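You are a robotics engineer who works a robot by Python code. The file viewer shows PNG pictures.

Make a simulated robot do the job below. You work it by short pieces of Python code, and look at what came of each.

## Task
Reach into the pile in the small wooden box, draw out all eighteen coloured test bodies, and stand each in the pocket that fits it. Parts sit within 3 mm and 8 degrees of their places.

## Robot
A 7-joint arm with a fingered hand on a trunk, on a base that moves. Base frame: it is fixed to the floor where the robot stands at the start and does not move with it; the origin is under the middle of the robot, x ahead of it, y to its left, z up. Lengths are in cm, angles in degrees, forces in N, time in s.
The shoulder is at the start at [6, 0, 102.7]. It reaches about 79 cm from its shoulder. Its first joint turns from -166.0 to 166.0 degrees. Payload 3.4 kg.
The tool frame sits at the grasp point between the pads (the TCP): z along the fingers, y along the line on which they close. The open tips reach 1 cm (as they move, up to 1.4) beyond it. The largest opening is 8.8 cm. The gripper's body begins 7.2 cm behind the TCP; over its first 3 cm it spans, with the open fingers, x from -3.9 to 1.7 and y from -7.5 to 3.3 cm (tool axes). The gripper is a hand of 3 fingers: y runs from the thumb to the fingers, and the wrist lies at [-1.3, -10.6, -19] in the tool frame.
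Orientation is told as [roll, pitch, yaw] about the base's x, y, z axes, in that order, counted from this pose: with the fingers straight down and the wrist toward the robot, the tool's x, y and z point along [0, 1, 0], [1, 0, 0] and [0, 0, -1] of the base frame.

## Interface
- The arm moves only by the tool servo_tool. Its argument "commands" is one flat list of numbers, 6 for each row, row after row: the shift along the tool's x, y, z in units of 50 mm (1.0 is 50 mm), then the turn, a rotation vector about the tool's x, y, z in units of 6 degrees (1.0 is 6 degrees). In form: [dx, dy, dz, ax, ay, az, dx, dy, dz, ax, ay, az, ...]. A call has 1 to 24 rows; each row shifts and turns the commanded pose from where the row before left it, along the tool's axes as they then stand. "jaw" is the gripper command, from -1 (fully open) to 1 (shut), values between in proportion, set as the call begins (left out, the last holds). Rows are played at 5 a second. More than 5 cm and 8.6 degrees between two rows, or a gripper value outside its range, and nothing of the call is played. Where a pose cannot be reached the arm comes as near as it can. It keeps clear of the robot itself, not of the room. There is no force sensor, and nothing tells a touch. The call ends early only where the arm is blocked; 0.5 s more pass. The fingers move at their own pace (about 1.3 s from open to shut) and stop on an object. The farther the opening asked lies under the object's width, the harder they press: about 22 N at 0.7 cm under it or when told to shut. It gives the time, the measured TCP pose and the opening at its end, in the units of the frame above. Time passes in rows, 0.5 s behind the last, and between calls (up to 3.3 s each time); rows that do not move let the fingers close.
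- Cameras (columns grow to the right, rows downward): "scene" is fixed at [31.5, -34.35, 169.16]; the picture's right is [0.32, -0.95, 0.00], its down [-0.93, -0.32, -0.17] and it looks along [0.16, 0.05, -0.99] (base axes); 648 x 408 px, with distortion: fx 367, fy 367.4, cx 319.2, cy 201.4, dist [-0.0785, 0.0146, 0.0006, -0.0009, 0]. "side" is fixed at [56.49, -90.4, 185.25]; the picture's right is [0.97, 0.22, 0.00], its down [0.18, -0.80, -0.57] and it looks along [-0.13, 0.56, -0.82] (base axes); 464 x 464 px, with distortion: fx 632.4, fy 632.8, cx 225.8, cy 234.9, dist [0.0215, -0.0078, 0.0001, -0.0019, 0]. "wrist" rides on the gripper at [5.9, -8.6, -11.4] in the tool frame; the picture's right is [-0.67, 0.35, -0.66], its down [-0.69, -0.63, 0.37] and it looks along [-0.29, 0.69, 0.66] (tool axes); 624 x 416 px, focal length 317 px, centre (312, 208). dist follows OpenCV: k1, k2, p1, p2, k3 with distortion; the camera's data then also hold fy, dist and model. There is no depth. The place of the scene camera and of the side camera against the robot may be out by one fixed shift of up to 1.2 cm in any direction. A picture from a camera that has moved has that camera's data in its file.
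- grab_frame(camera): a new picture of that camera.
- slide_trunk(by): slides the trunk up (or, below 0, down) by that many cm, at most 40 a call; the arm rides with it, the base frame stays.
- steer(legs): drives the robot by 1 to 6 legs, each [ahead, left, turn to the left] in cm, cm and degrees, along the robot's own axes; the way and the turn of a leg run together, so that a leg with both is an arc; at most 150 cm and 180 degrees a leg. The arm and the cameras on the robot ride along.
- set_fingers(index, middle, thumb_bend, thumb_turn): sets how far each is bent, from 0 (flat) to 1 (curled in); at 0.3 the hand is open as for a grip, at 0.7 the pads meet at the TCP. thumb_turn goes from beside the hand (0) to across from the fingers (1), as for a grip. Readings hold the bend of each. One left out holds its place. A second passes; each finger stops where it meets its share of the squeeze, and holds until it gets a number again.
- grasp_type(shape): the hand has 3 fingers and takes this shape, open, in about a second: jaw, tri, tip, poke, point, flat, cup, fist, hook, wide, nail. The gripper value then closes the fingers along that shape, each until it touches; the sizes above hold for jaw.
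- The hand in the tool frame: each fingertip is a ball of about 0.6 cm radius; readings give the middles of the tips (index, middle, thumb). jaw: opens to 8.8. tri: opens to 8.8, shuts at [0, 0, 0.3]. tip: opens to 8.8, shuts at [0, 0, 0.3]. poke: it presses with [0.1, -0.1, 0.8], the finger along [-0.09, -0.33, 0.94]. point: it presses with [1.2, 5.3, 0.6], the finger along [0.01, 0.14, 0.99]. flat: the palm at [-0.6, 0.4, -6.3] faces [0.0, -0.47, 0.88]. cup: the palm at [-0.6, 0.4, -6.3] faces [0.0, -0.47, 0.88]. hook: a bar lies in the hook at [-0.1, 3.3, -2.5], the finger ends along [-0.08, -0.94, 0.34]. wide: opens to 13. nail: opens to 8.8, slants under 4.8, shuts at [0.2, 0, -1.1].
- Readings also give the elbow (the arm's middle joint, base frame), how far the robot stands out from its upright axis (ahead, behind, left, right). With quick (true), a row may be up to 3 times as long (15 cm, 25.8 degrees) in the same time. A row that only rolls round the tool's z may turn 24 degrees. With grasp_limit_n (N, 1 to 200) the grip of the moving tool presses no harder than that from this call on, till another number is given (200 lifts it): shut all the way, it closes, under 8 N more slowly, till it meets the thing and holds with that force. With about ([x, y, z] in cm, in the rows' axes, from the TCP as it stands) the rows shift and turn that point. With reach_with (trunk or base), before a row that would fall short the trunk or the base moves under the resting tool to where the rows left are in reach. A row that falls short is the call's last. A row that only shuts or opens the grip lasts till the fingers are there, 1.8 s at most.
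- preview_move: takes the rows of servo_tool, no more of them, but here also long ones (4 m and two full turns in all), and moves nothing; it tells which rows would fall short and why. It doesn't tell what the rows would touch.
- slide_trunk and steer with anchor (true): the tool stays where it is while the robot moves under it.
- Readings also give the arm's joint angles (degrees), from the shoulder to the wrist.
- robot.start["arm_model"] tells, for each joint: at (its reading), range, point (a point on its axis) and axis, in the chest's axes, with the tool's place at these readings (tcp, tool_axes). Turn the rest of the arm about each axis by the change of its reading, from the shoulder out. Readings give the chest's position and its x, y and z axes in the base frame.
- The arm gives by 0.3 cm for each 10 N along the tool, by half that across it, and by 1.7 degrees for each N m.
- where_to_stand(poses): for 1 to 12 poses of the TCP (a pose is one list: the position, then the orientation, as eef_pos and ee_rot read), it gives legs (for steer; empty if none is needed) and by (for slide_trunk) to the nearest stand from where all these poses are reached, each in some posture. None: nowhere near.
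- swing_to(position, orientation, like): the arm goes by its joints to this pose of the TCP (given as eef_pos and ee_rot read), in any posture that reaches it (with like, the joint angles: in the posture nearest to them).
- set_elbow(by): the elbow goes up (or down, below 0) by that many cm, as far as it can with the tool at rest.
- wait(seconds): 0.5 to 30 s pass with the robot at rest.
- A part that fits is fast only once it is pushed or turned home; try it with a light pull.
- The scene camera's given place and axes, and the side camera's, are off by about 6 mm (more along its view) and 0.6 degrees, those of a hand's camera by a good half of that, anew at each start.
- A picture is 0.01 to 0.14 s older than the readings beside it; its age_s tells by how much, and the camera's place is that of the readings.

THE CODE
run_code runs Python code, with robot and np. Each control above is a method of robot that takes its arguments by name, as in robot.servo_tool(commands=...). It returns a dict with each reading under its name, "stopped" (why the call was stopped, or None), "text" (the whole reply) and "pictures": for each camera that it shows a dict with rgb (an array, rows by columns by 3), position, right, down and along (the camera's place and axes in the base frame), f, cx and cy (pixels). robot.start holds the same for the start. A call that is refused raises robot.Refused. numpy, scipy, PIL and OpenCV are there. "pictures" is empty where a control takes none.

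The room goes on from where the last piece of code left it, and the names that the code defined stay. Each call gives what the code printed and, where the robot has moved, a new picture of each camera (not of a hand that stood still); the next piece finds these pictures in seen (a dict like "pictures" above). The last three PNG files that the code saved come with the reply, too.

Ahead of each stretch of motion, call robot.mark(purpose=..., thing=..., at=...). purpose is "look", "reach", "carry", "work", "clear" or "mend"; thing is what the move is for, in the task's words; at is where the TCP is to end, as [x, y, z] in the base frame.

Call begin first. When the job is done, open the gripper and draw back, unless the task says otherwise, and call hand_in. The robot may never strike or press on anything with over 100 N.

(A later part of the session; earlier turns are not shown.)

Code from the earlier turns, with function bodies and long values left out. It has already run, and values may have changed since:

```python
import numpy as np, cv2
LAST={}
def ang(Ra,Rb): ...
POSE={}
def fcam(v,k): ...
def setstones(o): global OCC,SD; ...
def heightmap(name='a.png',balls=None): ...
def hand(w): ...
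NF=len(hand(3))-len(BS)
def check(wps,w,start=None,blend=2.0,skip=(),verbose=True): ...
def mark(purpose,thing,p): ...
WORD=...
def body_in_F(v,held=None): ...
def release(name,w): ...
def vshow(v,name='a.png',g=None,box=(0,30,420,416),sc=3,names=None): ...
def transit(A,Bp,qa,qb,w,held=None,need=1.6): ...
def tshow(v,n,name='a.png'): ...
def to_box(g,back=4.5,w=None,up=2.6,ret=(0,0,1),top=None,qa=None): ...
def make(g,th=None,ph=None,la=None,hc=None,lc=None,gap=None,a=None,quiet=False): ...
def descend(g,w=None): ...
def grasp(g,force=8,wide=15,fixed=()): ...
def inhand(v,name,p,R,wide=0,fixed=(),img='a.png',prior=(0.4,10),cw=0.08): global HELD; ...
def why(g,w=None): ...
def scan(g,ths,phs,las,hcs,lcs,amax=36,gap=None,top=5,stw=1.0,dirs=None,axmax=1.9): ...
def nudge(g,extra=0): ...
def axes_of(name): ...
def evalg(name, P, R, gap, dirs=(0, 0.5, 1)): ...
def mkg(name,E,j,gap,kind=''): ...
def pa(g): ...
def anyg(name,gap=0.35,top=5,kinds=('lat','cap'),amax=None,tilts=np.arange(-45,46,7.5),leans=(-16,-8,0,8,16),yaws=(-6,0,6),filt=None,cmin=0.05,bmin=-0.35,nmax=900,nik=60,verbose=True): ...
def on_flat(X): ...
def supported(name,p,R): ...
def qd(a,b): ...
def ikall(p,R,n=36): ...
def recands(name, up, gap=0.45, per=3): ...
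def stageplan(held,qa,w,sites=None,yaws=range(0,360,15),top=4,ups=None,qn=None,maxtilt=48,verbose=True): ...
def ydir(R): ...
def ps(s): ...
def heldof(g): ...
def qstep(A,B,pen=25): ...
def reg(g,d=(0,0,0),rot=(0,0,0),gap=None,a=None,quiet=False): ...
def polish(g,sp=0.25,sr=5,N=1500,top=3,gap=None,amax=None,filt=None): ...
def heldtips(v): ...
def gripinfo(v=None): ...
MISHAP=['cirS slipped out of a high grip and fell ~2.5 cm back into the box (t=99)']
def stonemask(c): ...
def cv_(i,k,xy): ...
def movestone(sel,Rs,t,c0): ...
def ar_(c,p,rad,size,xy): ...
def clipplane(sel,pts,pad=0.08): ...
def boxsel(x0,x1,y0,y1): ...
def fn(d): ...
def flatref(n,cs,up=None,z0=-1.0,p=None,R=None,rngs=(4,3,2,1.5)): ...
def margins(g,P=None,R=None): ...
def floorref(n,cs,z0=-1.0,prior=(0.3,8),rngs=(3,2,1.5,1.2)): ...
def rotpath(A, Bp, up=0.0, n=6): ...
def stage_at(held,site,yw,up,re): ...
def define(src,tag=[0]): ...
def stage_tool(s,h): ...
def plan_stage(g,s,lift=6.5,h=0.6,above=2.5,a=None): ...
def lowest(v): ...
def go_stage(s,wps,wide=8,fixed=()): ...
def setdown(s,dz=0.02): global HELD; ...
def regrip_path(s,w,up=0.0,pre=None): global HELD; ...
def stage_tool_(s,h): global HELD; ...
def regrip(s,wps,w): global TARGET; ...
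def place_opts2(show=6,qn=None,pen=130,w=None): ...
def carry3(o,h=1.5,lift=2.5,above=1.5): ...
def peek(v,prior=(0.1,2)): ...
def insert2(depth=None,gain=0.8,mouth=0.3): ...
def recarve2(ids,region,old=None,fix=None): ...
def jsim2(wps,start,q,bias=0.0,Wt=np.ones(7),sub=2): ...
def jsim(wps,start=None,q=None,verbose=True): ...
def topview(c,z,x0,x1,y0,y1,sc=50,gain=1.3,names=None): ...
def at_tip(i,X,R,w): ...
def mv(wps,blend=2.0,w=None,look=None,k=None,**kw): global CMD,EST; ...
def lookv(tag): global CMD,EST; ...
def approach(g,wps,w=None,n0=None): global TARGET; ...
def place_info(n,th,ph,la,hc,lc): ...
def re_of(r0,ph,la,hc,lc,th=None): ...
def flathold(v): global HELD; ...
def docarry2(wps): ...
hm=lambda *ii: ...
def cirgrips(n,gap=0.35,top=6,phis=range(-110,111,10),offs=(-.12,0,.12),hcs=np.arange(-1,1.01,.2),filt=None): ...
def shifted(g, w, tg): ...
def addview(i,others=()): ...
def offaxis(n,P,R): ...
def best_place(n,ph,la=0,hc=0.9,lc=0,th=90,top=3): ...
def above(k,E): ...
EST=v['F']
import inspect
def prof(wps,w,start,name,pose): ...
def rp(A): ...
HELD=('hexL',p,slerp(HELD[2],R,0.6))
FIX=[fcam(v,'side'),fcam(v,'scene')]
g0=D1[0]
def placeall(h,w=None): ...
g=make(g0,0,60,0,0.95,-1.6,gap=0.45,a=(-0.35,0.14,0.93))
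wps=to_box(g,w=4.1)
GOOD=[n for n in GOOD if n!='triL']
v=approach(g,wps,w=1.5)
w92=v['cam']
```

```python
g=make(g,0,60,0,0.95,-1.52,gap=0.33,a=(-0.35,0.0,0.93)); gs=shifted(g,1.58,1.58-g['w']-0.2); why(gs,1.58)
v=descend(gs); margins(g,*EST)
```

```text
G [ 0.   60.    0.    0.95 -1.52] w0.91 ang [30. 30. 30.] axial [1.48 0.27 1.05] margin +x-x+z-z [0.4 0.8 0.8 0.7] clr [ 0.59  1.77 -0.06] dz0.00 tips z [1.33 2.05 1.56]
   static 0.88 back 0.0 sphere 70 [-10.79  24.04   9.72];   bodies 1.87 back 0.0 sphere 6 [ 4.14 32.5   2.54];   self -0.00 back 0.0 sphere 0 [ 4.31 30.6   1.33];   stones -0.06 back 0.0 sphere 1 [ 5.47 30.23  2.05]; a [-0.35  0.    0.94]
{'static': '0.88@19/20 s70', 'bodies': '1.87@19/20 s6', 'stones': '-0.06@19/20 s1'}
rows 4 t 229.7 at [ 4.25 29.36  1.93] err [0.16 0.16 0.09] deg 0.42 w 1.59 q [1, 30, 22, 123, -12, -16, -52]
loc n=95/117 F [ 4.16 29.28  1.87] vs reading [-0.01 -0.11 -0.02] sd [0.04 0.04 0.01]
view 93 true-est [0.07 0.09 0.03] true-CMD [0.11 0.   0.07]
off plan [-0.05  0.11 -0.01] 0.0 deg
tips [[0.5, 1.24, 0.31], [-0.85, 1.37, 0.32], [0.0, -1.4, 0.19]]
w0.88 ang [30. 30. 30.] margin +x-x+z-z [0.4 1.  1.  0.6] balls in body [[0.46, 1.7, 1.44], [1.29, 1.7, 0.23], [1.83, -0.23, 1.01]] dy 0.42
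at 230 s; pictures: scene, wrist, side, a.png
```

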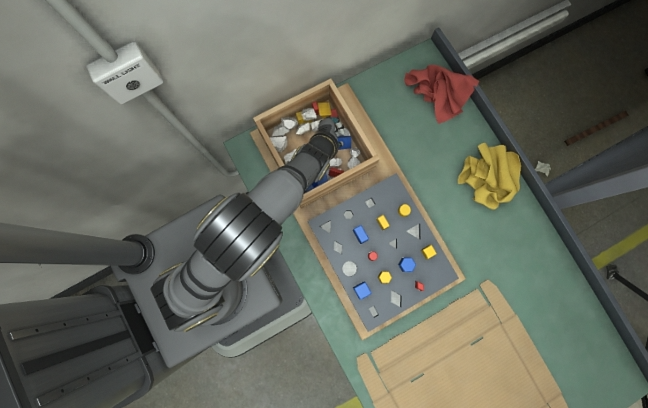

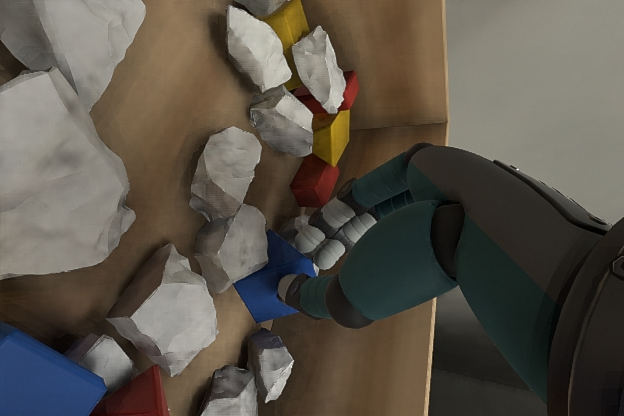

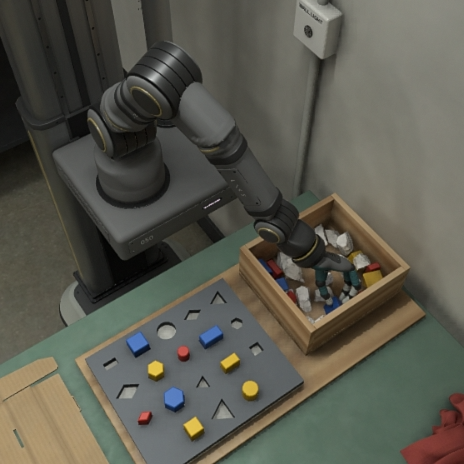

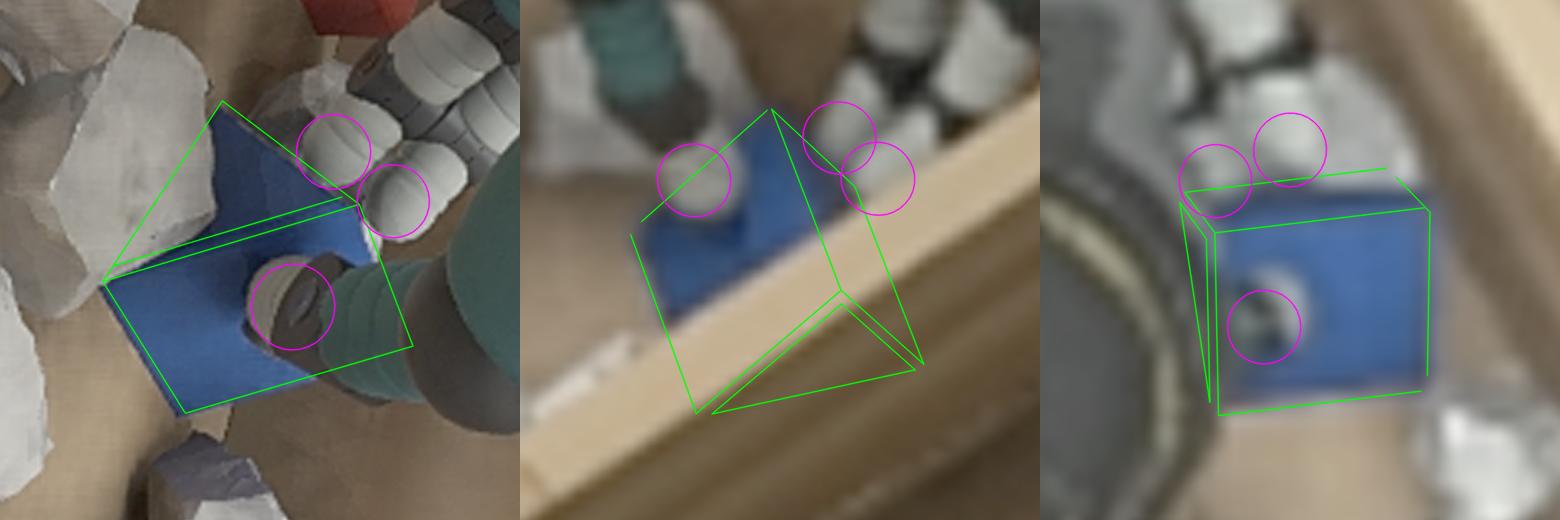

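```python
flatref('triL',[v['cam'],fcam(v,'side'),fcam(v,'scene')]); g=make(g,quiet=True)
v=grasp(g,force=3,wide=6,fixed=['side','scene']); lowest(v)
```

```text
triL [ 5.13 28.77  0.11] moved [-0.1  -0.12 -0.01] axis [-0.93  0.37  0.  ] [(113, 210), (20, 289), (71, 285)]
grip t 231.0 w 0.31 [[0.42, 0.92, 0.35], [-0.92, 0.53, 0.28], [-0.04, -1.08, 0.37]] [0.67, 0.7, 0.68, 1.0]
loc n=100/119 F [ 4.17 29.3   1.91] vs reading [ 0.01 -0.09 -0.03] sd [0.04 0.04 0.01]
view 94 true-est [0.01 0.02 0.04] true-CMD [0.12 0.02 0.11]
inhand [-0.08 -0.15  2.13] shift [-0.03 -0.01  0.03] rot [-0.06  0.91  0.14] [(131, 210), (25, 289), (71, 285)] gaps [ 0.08  0.22 -0.13]
tips in body [[1.32, -1.25, 1.45], [1.05, -2.0, 0.26], [-0.89, -1.6, 1.04]] axis in tool [ 0.86  0.01 -0.52] tips [[0.42, 0.92, 0.35], [-0.92, 0.53, 0.28], [-0.04, -1.08, 0.37]]
body at [ 5.17 28.75  0.11] lowest -1.05 up [ 0.   -1.    0.02]
at 231 s; pictures: scene, wrist, side, a.png
```

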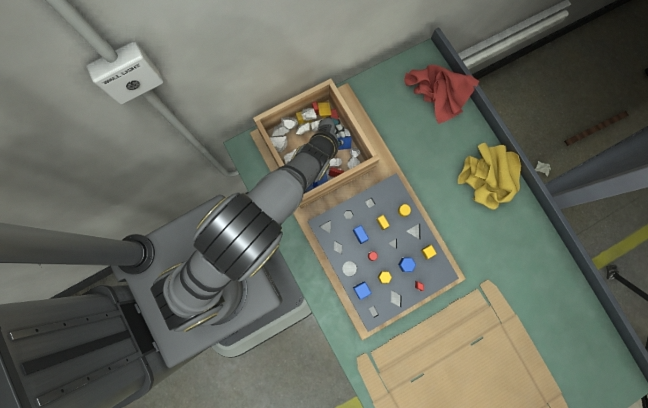

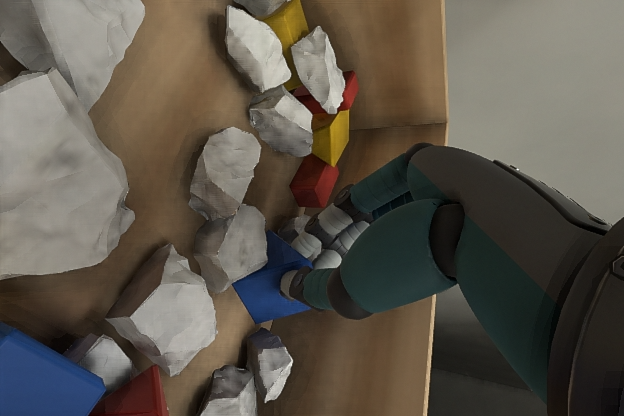

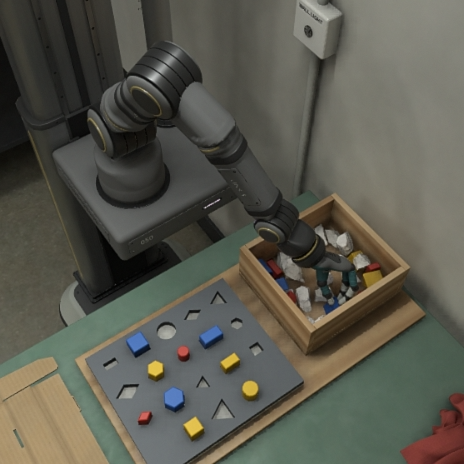

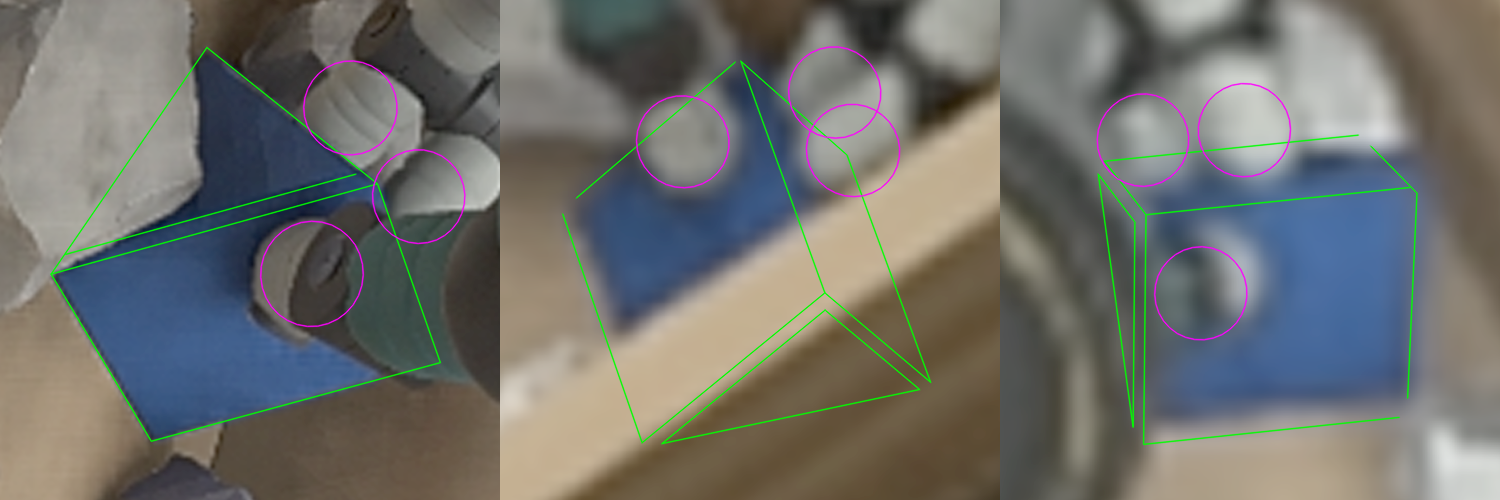

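```python
mark('carry',WORD['triL'],g['Pp'])
d=-EST[1][:,1].copy(); d[2]=0; d/=np.linalg.norm(d); P0,R0_=EST
wps=[(P0+d*0.7+[0,0,0.05],R0_,0.7),(P0+d*1.2+[0,0,0.75],R0_,0.6)]; check(wps,LAST['width'])
v=mv(wps,blend=0.3,look='lift triL'); print(LAST['fingertips'],LAST['bend']); H0=HELD
inhand(v,'triL',H0[1],H0[2],wide=10,cw=0.4,prior=(0.4,12),fixed=['side','scene']); gripinfo(v); lowest(v)
```

```text
{'static': '0.97@4/20 s70', 'bodies': '3.80@0/20 s68', 'stones': '0.13@0/20 s1', 'held': [-0.0, 0.1, 0.4, 0.5]}
rows 3 t 232.3 at [ 3.75 28.24  2.48] err [ 0.02  0.06 -0.18] deg 0.32 w 0.4 q [5, 28, 25, 125, -15, -15, -50]
loc n=134/157 F [ 3.69 28.22  2.51] vs reading [ 0.04 -0.   -0.  ] sd [0.02 0.02 0.01]
view 95 true-est [-0.05  0.04 -0.14] true-CMD [ 0.07  0.07 -0.03]
[[0.49, 0.67, 0.25], [-0.92, 0.53, 0.28], [0.0, -0.85, 0.2]] [0.69, 0.7, 0.67, 1.0]
inhand [0.31 0.15 2.43] shift [0.39 0.3  0.3 ] rot [ -6.91   2.52 -11.03] [(135, 210), (27, 289), (60, 289)] gaps [ 0.05  0.2  -0.07]
tips in body [[1.06, -1.66, 1.14], [0.78, -2.45, 0.02], [-0.72, -2.01, 1.15]] axis in tool [ 0.81 -0.21 -0.54] tips [[0.49, 0.67, 0.25], [-0.92, 0.53, 0.28], [0.0, -0.85, 0.2]]
body at [ 4.62 28.01  0.26] lowest -0.99 up [ 0.01 -1.    0.06]
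at 232 s; pictures: scene, wrist, side, a.png
```

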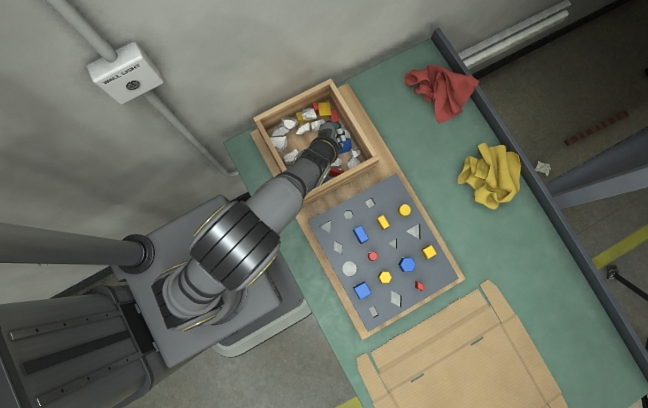

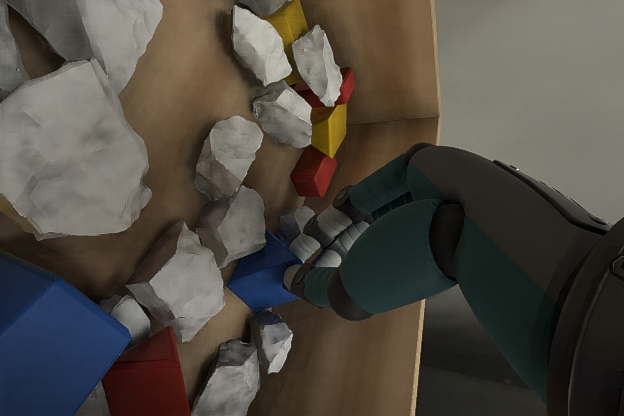

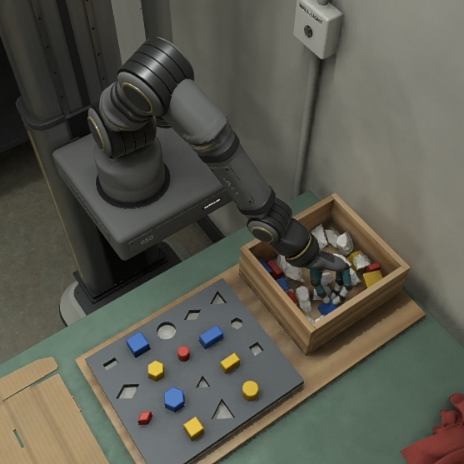

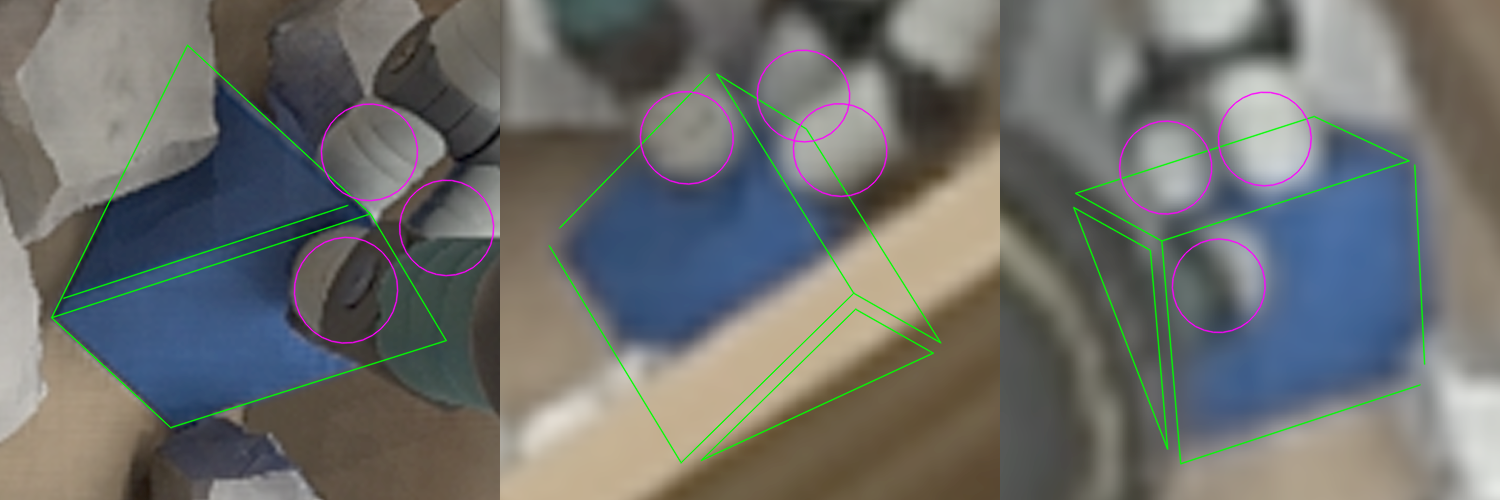

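```python
MISHAP.append('first (shallow) wedge pinch on triL slipped; it stayed on the floor')
p,R=body_in_F(v); HELD=None; POSE['triL']=(p,R); flatref('triL',[v['cam'],fcam(v,'side'),fcam(v,'scene')]); print(POSE['triL'][1][:,2])
out=scan(g,ths=[-6,0,6],phs=[55,60,65],las=[-6,0,6],hcs=[0.7,0.85,1.0],lcs=[-1.2,-1.05,-0.9,-0.75],amax=35,top=8,gap=0.35)
for lc in (-1.1,-0.9):
    h=make(g,0,60,0,0.9,lc,gap=0.35); why(h)
tshow(v,'triL')
```

```text
triL [ 4.82 28.05  0.12] moved [ 0.2   0.04 -0.14] axis [-0.99  0.15  0.  ] [(113, 210), (16, 289), (80, 285)]
[-0.99  0.15  0.  ]
1.01 self 0.17 G [-6.  65.   6.   1.  -1.2] w1.31 ang [30. 30. 31.] axial [1.49 0.23 1.16] margin +x-x+z-z [0.4 0.8 0.8 0.8] clr [0.93 3.8  0.01] dz0.00 tips z [1.07 1.68 1.23]
0.94 self 0.15 G [ 0.  65.   0.   1.  -1.2] w1.29 ang [30. 30. 30.] axial [1.55 0.28 1.11] margin +x-x+z-z [0.3 0.8 0.8 0.7] clr [0.83 3.8  0.01] dz0.00 tips z [1.06 1.67 1.25]
0.90 self 0.17 G [-6.   65.    6.    0.85 -1.2 ] w1.31 ang [30. 30. 31.] axial [1.34 0.08 1.01] margin +x-x+z-z [0.5 0.8 0.8 0.8] clr [ 0.92  3.8  -0.03] dz0.11 tips z [1.07 1.68 1.23]
0.87 self 0.15 G [ 0.   65.    0.    0.85 -1.2 ] w1.29 ang [30. 30. 30.] axial [1.4  0.13 0.96] margin +x-x+z-z [0.5 0.8 0.8 0.8] clr [ 0.82  3.8  -0.05] dz0.05 tips z [1.06 1.67 1.25]
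0.87 self 0.12 G [ 6.  65.  -6.   1.  -1.2] w1.29 ang [31. 31. 30.] axial [1.61 0.32 1.05] margin +x-x+z-z [0.3 0.8 0.8 0.7] clr [0.85 3.8  0.01] dz0.00 tips z [1.05 1.65 1.25]
0.86 self 0.18 G [-6.   65.    6.    1.   -1.05] w1.48 ang [30. 30. 31.] axial [1.48 0.23 1.17] margin +x-x+z-z [0.4 0.8 0.8 0.8] clr [ 0.8   3.8  -0.11] dz0.00 tips z [0.92 1.53 1.08]
0.81 self 0.16 G [ 0.   65.    0.    1.   -1.05] w1.47 ang [30. 30. 30.] axial [1.55 0.28 1.11] margin +x-x+z-z [0.3 0.8 0.8 0.7] clr [ 0.68  3.8  -0.1 ] dz0.00 tips z [0.91 1.52 1.1 ]
0.81 self 0.12 G [ 6.   65.   -6.    0.85 -1.2 ] w1.29 ang [31. 31. 30.] axial [1.46 0.17 0.9 ] margin +x-x+z-z [0.4 0.8 0.8 0.8] clr [ 0.84  3.8  -0.07] dz0.01 tips z [1.05 1.65 1.25]
G [ 0.  60.   0.   0.9 -1.1] w1.41 ang [30. 30. 30.] axial [1.43 0.22 1.  ] margin +x-x+z-z [0.5 0.8 0.8 0.8] clr [-0.12  3.8  -0.07] dz0.00 tips z [0.92 1.63 1.14]
   static 0.18 back 0.0 sphere 69 [-8.72 20.86  8.72];   bodies 3.80 back 0.0 sphere 68 [-6.09 18.96 18.53];   self 0.12 back 0.0 sphere 0 [ 3.65 29.88  0.92];   stones -0.07 back 0.0 sphere 1 [ 4.86 29.77  1.63]; a [-0.35  0.    0.94]
G [ 0.  60.   0.   0.9 -0.9] w1.64 ang [30. 30. 30.] axial [1.43 0.22 1.  ] margin +x-x+z-z [0.5 0.8 0.8 0.8] clr [-0.29  3.8  -0.19] dz0.00 tips z [0.72 1.43 0.94]
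   static 0.01 back 0.0 sphere 69 [-8.72 20.86  8.52];   bodies 3.80 back 0.0 sphere 68 [-6.09 18.96 18.33];   self 0.10 back 0.0 sphere 0 [ 3.66 29.98  0.72];   stones -0.19 back 0.0 sphere 1 [ 4.87 29.87  1.43]; a [-0.35  0.    0.94]
tips [[0.49, 0.67, 0.25], [-0.92, 0.53, 0.28], [0.0, -0.85, 0.2]]
at 232 s; pictures: a.png
```

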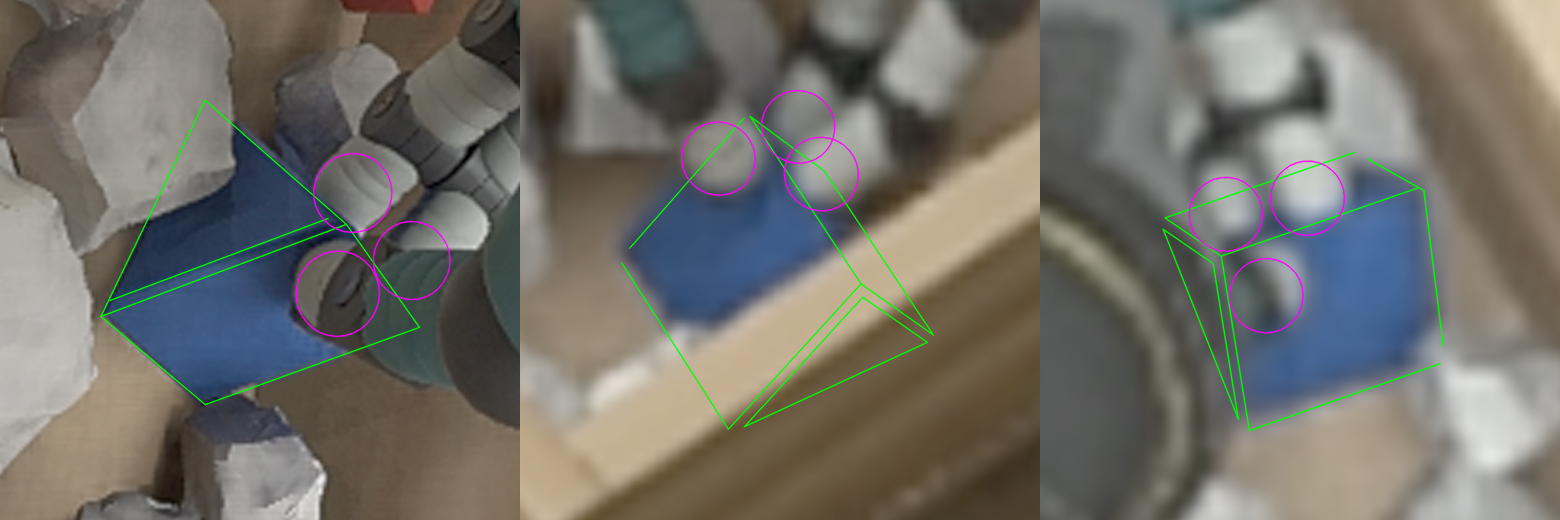

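```python
for G_ in [(-6,65,6,0.95,-1.05),(-6,62,6,0.95,-1.05),(-3,62,3,0.95,-1.05),(0,63,-5,0.95,-1.05),(0,63,5,0.95,-1.05)]:
    h=make(g,*G_,gap=0.33,a=(-0.2,0.0,1)); print('ydir %.0f'%ydir(h['R']),h['R'][2],'turn %.0f'%ang(h['R'],EST[1])); why(h); placeall(h)
```

```text
G [-6.   65.    6.    0.95 -1.05] w1.48 ang [30. 30. 31.] axial [1.43 0.18 1.12] margin +x-x+z-z [0.4 0.8 0.8 0.8] clr [ 0.79  3.8  -0.09] dz0.01 tips z [0.92 1.53 1.08]
ydir 79 [-0.42  0.01 -0.91] turn 11
   static 1.09 back 0.0 sphere 69 [-8.38 21.21  9.57];   bodies 3.80 back 0.0 sphere 68 [-5.01 18.94 19.07];   self 0.14 back 0.0 sphere 0 [ 3.65 29.9   0.93];   stones -0.09 back 0.0 sphere 1 [ 4.92 29.72  1.53]; a [-0.2   0.    0.98]
   k 0 ydir -1 tips 0.09 links 0.39 far 1.89 bodies 0.12@47 [([38, 66, -1, 74, 78, 74, -62], 28), ([38, 66, -1, 74, -102, -74, 118], 28)]
   k 1 ydir 119 tips 0.09 links 0.39 far 2.82 bodies -0.37@12 []
   k 2 ydir -121 tips 0.09 links 0.39 far -3.64 bodies -0.05@36 [([-12, 52, -1, 106, -88, 66, -127], 1), ([-12, 52, -1, 106, 92, -66, 53], 1)]
G [-6.   62.    6.    0.95 -1.05] w1.49 ang [29. 29. 31.] axial [1.41 0.19 1.12] margin +x-x+z-z [0.5 0.8 0.8 0.8] clr [ 0.34  3.8  -0.07] dz0.00 tips z [0.9  1.57 1.07]
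ydir 79 [-0.46  0.01 -0.89] turn 10
   static 0.64 back 0.0 sphere 70 [-9.81 20.4   9.58];   bodies 3.80 back 0.0 sphere 68 [-5.97 19.12 18.66];   self 0.13 back 0.0 sphere 0 [ 3.68 29.89  0.9 ];   stones -0.07 back 0.0 sphere 1 [ 4.9  29.71  1.57]; a [-0.2   0.    0.98]
   k 0 ydir -1 tips 0.09 links 0.45 far 2.39 bodies 0.55@28 [([38, 64, -2, 76, 78, 72, -63], 23), ([38, 64, -2, 76, -102, -72, 117], 23)]
   k 1 ydir 119 tips 0.09 links 0.45 far 3.06 bodies -0.38@12 []
   k 2 ydir -121 tips 0.09 links 0.45 far -2.64 bodies 0.29@33 [([-12, 51, -1, 106, -86, 64, -131], 1), ([-12, 51, -1, 106, 94, -64, 49], 1)]
G [-3.   62.    3.    0.95 -1.05] w1.48 ang [30. 30. 30.] axial [1.45 0.22 1.09] margin +x-x+z-z [0.4 0.8 0.8 0.8] clr [ 0.25  3.8  -0.07] dz0.00 tips z [0.89 1.57 1.08]
ydir 80 [-0.47  0.01 -0.89] turn 11
   static 0.55 back 0.0 sphere 69 [-8.68 21.08  9.02];   bodies 3.80 back 0.0 sphere 68 [-5.77 19.   18.71];   self 0.11 back 0.0 sphere 0 [ 3.63 29.89  0.89];   stones -0.07 back 0.0 sphere 1 [ 4.86 29.75  1.57]; a [-0.2   0.    0.98]
   k 0 ydir -0 tips 0.14 links 0.52 far 2.36 bodies 0.60@28 [([38, 64, -2, 76, 78, 72, -64], 24), ([38, 64, -2, 76, -102, -72, 116], 24)]
   k 1 ydir 120 tips 0.14 links 0.52 far 3.11 bodies -0.41@12 []
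   k 2 ydir -120 tips 0.14 links 0.52 far -2.87 bodies 0.29@36 [([-12, 51, -1, 106, -87, 65, -132], 1), ([-12, 51, -1, 106, 93, -65, 48], 1)]
G [ 0.   63.   -5.    0.95 -1.05] w1.49 ang [26. 26. 35.] axial [1.55 0.29 1.  ] margin +x-x+z-z [0.5 0.8 0.8 0.8] clr [-0.56  3.43  0.04] dz0.00 tips z [0.99 1.65 0.98]
ydir 84 [-0.45  0.08 -0.89] turn 16
   static -0.26 back 0.0 sphere 69 [-8.15 19.67  8.5 ];   bodies 3.43 back 0.0 sphere 22 [ 1.89 25.27  4.01];   self 0.11 back 0.0 sphere 0 [ 3.51 29.83  1.02];   stones 0.04 back 0.0 sphere 1 [ 4.76 29.72  1.68]; a [-0.2   0.    0.98]
   k 0 ydir -4 tips 0.25 links 0.66 far 2.04 bodies 0.14@48 [([41, 63, 2, 81, 82, 69, -71], 21), ([41, 63, 2, 81, -98, -69, 109], 21)]
   k 1 ydir 116 tips 0.25 links 0.66 far 3.36 bodies -0.02@13 []
   k 2 ydir -124 tips 0.25 links 0.66 far -3.94 bodies -0.14@36 [([-14, 55, -2, 100, -81, 70, -136], 4), ([-14, 55, -2, 100, 99, -70, 44], 4)]
G [ 0.   63.    5.    0.95 -1.05] w1.48 ang [35. 35. 26.] axial [1.43 0.2  1.11] margin +x-x+z-z [0.5 0.8 0.8 0.8] clr [ 1.18  3.8  -0.17] dz0.00 tips z [0.79 1.44 1.2 ]
ydir 79 [-0.45 -0.08 -0.89] turn 11
   static 1.18 back 0.0 sphere 0 [ 3.66 29.94  0.76];   bodies 3.80 back 0.0 sphere 68 [-5.35 20.65 19.66];   self 0.09 back 0.0 sphere 0 [ 3.66 29.94  0.76];   stones -0.17 back 0.0 sphere 1 [ 4.91 29.82  1.41]; a [-0.2   0.    0.98]
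   k 0 ydir 4 tips 0.11 links 0.45 far 2.22 bodies 0.49@26 [([39, 68, 0, 68, 72, 75, -60], 31), ([39, 68, 0, 68, -108, -75, 120], 31)]
   k 1 ydir 124 tips 0.11 links 0.45 far 2.77 bodies -0.87@12 []
   k 2 ydir -116 tips 0.11 links 0.45 far -2.62 bodies 0.43@33 [([-11, 50, -1, 110, -95, 63, -127], 1), ([-11, 50, -1, 110, 85, -63, 53], 1)]
at 232 s; pictures: none, as the robot has not moved
```

```python
g=make(g,-6,62,6,1.0,-1.05,gap=0.35,a=(-0.2,0,1)); gs=shifted(g,2.2,2.2-g['w']-0.33); why(gs,2.2)
mark('mend',WORD['triL'],gs['P'])
v=mv([(gs['P'],gs['R'],0.45)],blend=0.1,w=2.2,look='at triL'); flatref('triL',[v['cam'],fcam(v,'side'),fcam(v,'scene')]); g=make(g); print('off plan',g['R'].T@(EST[0]-g['P']),ang(g['R'],EST[1])); margins(g,*EST); tshow(v,'triL')
```

```text
G [-6.   62.    6.    1.   -1.05] w1.49 ang [29. 29. 31.] axial [1.46 0.24 1.17] margin +x-x+z-z [0.4 0.8 0.8 0.8] clr [ 0.34  3.8  -0.09] dz0.00 tips z [0.9  1.57 1.07]
   static 0.64 back 0.0 sphere 70 [-9.87 20.38  9.58];   bodies 3.80 back 0.0 sphere 68 [-6.03 19.11 18.66];   self 0.15 back 0.0 sphere 0 [ 3.63 29.92  0.9 ];   stones -0.07 back 0.0 sphere 1 [ 4.86 29.74  1.57]; a [-0.2   0.    0.98]
rows 3 t 233.5 at [ 3.7  28.3   1.47] err [0.09 0.1  0.09] deg 0.55 w 2.28 q [25, 38, 42, 122, -37, -10, -46]
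loc n=104/149 F [ 3.62 28.34  1.42] vs reading [-0.06  0.01 -0.09] sd [0.02 0.02 0.01]
view 96 true-est [0.01 0.14 0.04] true-CMD [0.03 0.16 0.03]
triL [ 4.68 28.08  0.12] moved [-0.14  0.02  0.  ] axis [-0.99  0.16  0.  ] [(117, 210), (53, 289), (65, 285)]
G [-6.   62.    6.    1.   -1.05] w1.49 ang [29. 29. 31.] axial [1.46 0.24 1.17] margin +x-x+z-z [0.4 0.8 0.8 0.8] clr [ 0.39  3.8  -0.03] dz0.00 tips z [0.9  1.57 1.07]
off plan [-0.13  0.11  0.02] 0.5180652995477796
w1.44 ang [29. 29. 31.] margin +x-x+z-z [0.5 1.  1.  1. ] balls in body [[1.48, -0.83, 1.35], [1.09, -1.5, 0.12], [-1.39, -0.98, 1.04]] dy 0.32
tips [[0.5, 1.91, 0.28], [-1.03, 1.7, 0.33], [0.03, -2.02, 0.31]]
at 233 s; pictures: scene, wrist, side, a.png
```

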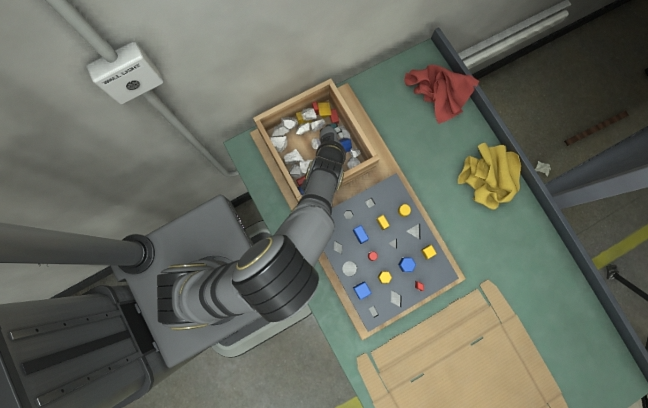

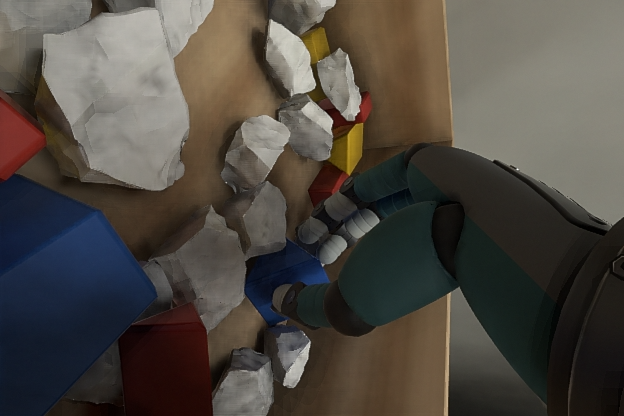

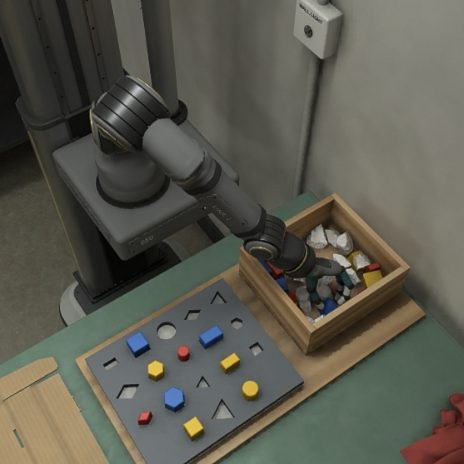

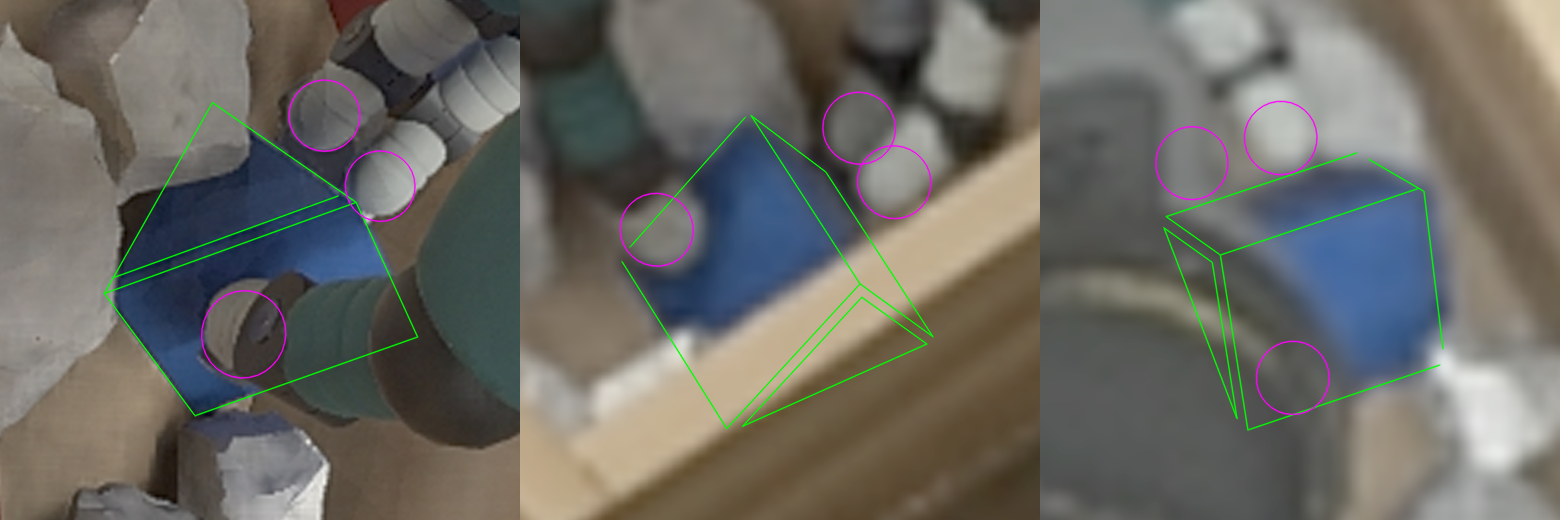

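```python
v=grasp(g,force=4,wide=6,fixed=['side','scene']); lowest(v)
```

```text
grip t 234.6 w 0.96 [[0.53, 1.18, 0.36], [-1.03, 0.9, 0.28], [-0.08, -1.3, 0.24]] [0.64, 0.67, 0.64, 1.0]
loc n=114/159 F [ 3.59 28.29  1.45] vs reading [-0.08 -0.01 -0.09] sd [0.02 0.02 0.01]
view 97 true-est [-0.03 -0.05  0.03] true-CMD [-0.    0.11  0.06]
inhand [-0.33 -0.02  1.74] shift [ 0.04 -0.01  0.05] rot [2.2  0.32 0.84] [(144, 210), (51, 289), (67, 289)] gaps [ 0.03  0.16 -0.02]
tips in body [[1.44, -0.96, 1.39], [1.21, -1.62, 0.17], [-1.28, -1.13, 1.03]] axis in tool [ 0.88 -0.02 -0.47] tips [[0.53, 1.18, 0.36], [-1.03, 0.9, 0.28], [-0.08, -1.3, 0.24]]
body at [ 4.66 28.07  0.05] lowest -1.13 up [-0.03 -1.    0.01]
at 235 s; pictures: scene, wrist, side, a.png
```

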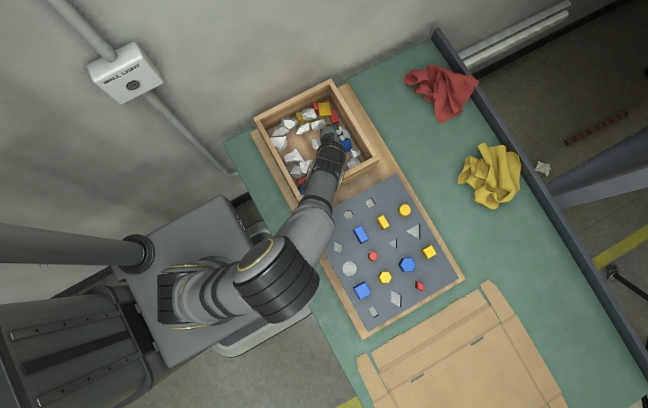

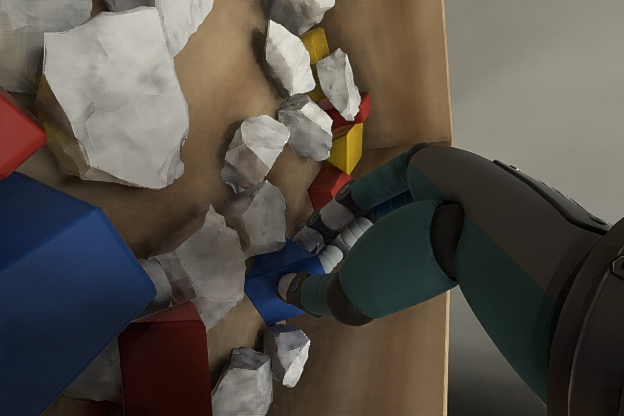

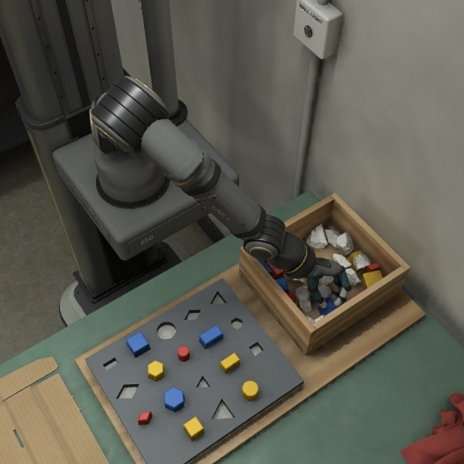

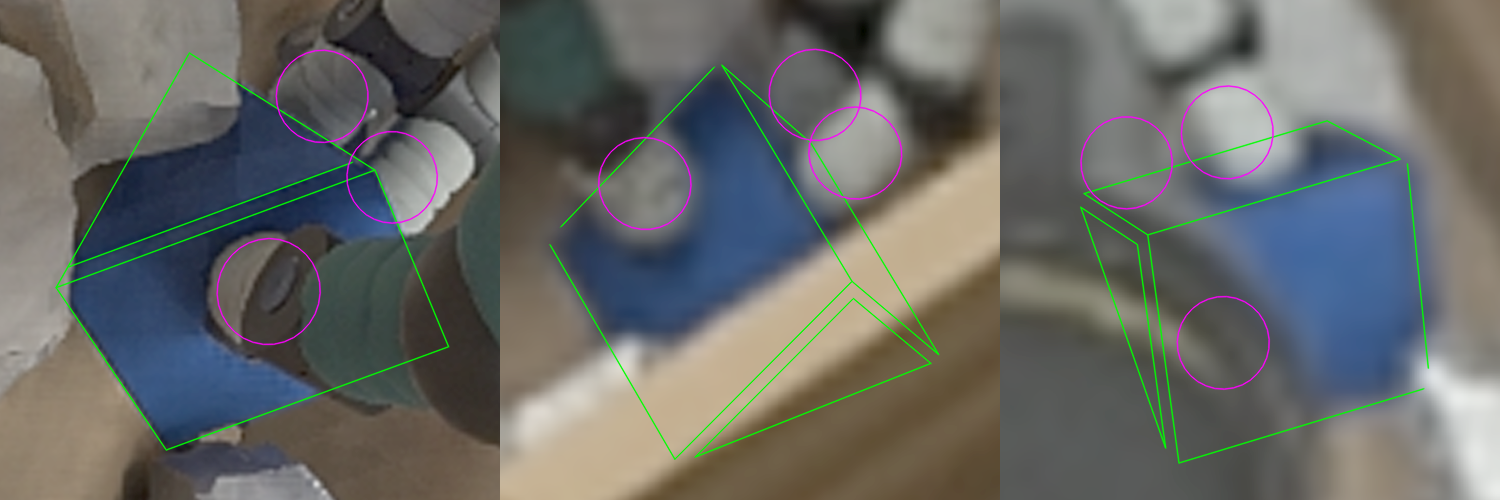

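```python
mark('carry',WORD['triL'],g['Pp']); P0,R0_=EST
v=mv([(P0+[0.0,0,1.1],R0_,0.6)],blend=0.3,look='lift triL'); print(LAST['fingertips'],LAST['bend']); H0=HELD
inhand(v,'triL',H0[1],H0[2],wide=10,cw=0.4,prior=(0.5,12),fixed=['side','scene']); gripinfo(v); lowest(v)
```

```text
rows 2 t 235.7 at [ 3.67 28.26  2.5 ] err [ 0.08 -0.03 -0.05] deg 0.28 w 0.54 q [28, 37, 45, 122, -38, -8, -45]
loc n=110/147 F [ 3.63 28.23  2.5 ] vs reading [ 0.02 -0.11 -0.01] sd [0.02 0.02 0.02]
view 98 true-est [ 0.04 -0.06 -0.05] true-CMD [0.04 0.05 0.01]
[[0.48, 0.64, 0.23], [-0.97, 0.7, 0.33], [0.07, -0.69, 0.16]] [0.7, 0.7, 0.67, 1.0]
inhand [0.18 0.09 2.71] shift [0.5  0.11 0.96] rot [-1.76 -0.6   0.17] [(147, 206), (28, 289), (66, 285)] gaps [0.07 0.36 0.1 ]
tips in body [[0.88, -2.01, 1.37], [0.84, -2.67, 0.14], [-0.76, -2.28, 1.01]] axis in tool [ 0.89 -0.03 -0.46] tips [[0.48, 0.64, 0.23], [-0.97, 0.7, 0.33], [0.07, -0.69, 0.16]]
body at [ 4.72 28.15  0.01] lowest -1.11 up [-0. -1. -0.]
at 236 s; pictures: scene, wrist, side, a.png
```

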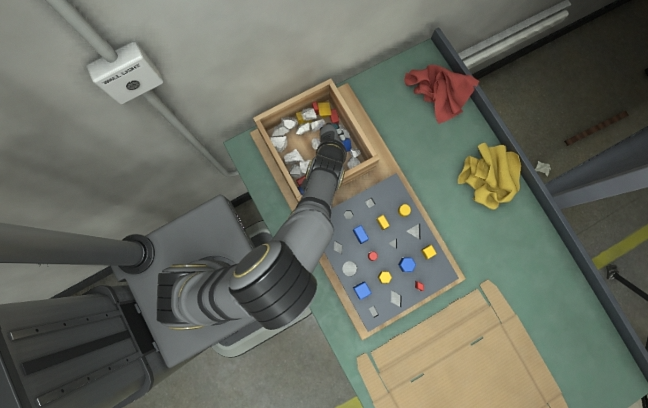

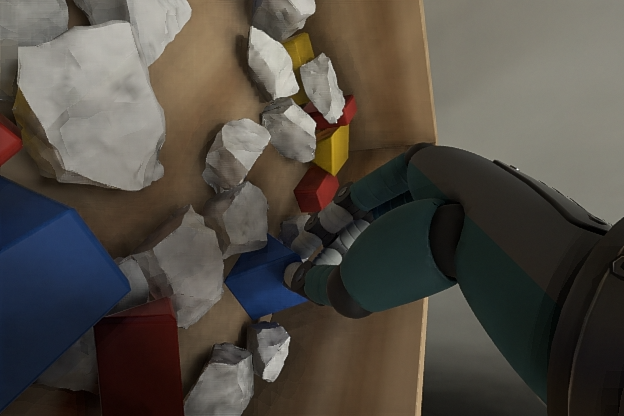

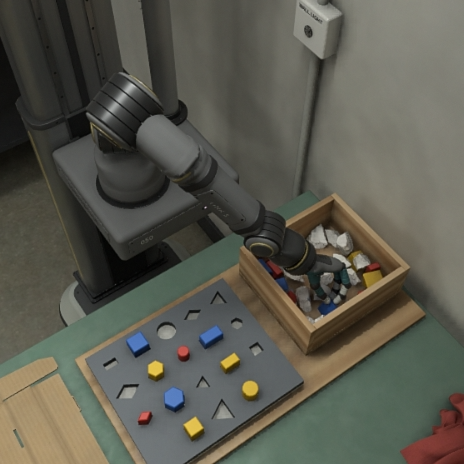

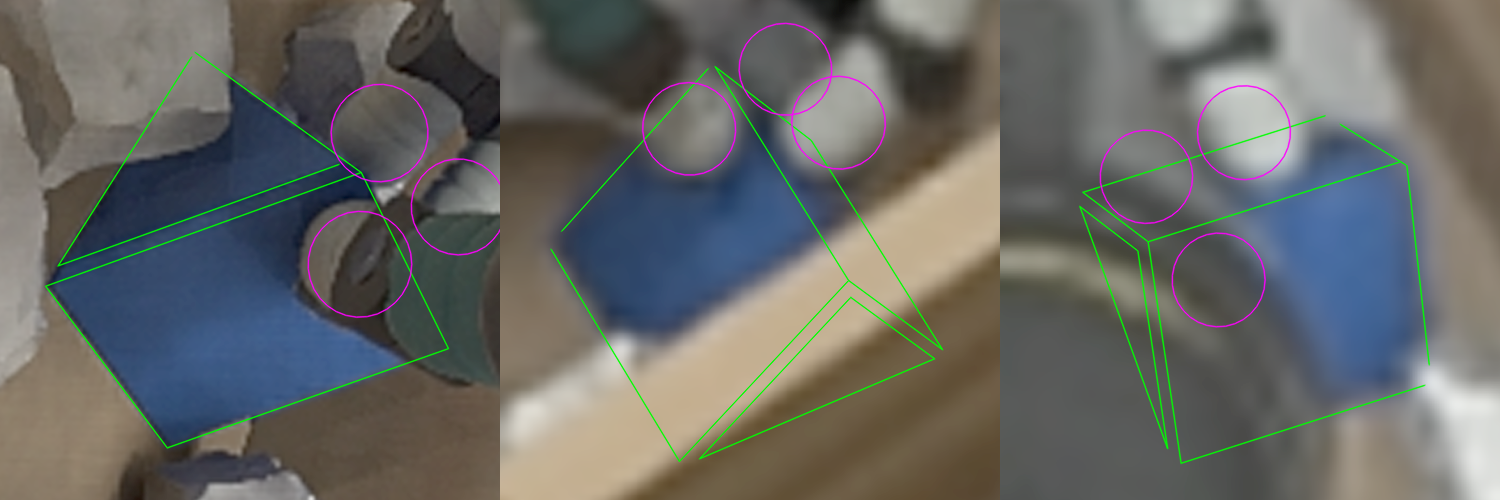

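```python
MISHAP.append('second wedge pinch on triL slid off as well (triL stayed on floor)')
p,R=body_in_F(v); HELD=None; POSE['triL']=(p,R); flatref('triL',[v['cam'],fcam(v,'side'),fcam(v,'scene')]); PL=POSE['triL']; OCC0=OCC.copy()
print(hand(3.6).round(2)[:NF].tolist())
```

```text
triL [ 4.61 28.11  0.11] moved [-0.12 -0.04  0.1 ] axis [-0.99  0.17  0.  ] [(123, 206), (32, 289), (39, 285)]
[[0.51, 2.38, 0.29, 0.58], [-0.9, 2.46, 0.27, 0.58], [0.03, -2.43, 0.29, 0.62], [0.6, 3.41, -0.53, 0.68], [0.7, 3.89, -2.54, 0.8], [0.67, 3.73, -1.88, 0.76], [0.63, 3.57, -1.21, 0.72], [0.95, 2.5, -6.0, 0.9], [0.89, 2.85, -5.14, 0.88], [0.82, 3.19, -4.27, 0.85], [0.76, 3.54, -3.41, 0.82], [-1.01, 3.16, -0.96, 0.68], [-1.1, 4.15, -2.82, 0.8], [-1.07, 3.82, -2.21, 0.76], [-1.04, 3.49, -1.59, 0.72], [-0.95, 3.0, -6.4, 0.9], [-0.99, 3.29, -5.51, 0.88], [-1.02, 3.57, -4.61, 0.85], [-1.06, 3.86, -3.72, 0.82], [0.0, -2.74, -1.35, 0.8], [0.02, -2.58, -0.53, 0.71], [0.0, -3.12, -4.07, 0.92], [0.0, -2.99, -3.17, 0.88], [0.0, -2.87, -2.27, 0.84], [-0.2, -1.0, -6.9, 1.25], [-0.15, -1.53, -6.19, 1.38], [-0.1, -2.06, -5.48, 1.38], [-0.05, -2.59, -4.78, 1.21]]
at 236 s; pictures: none, as the robot has not moved
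```

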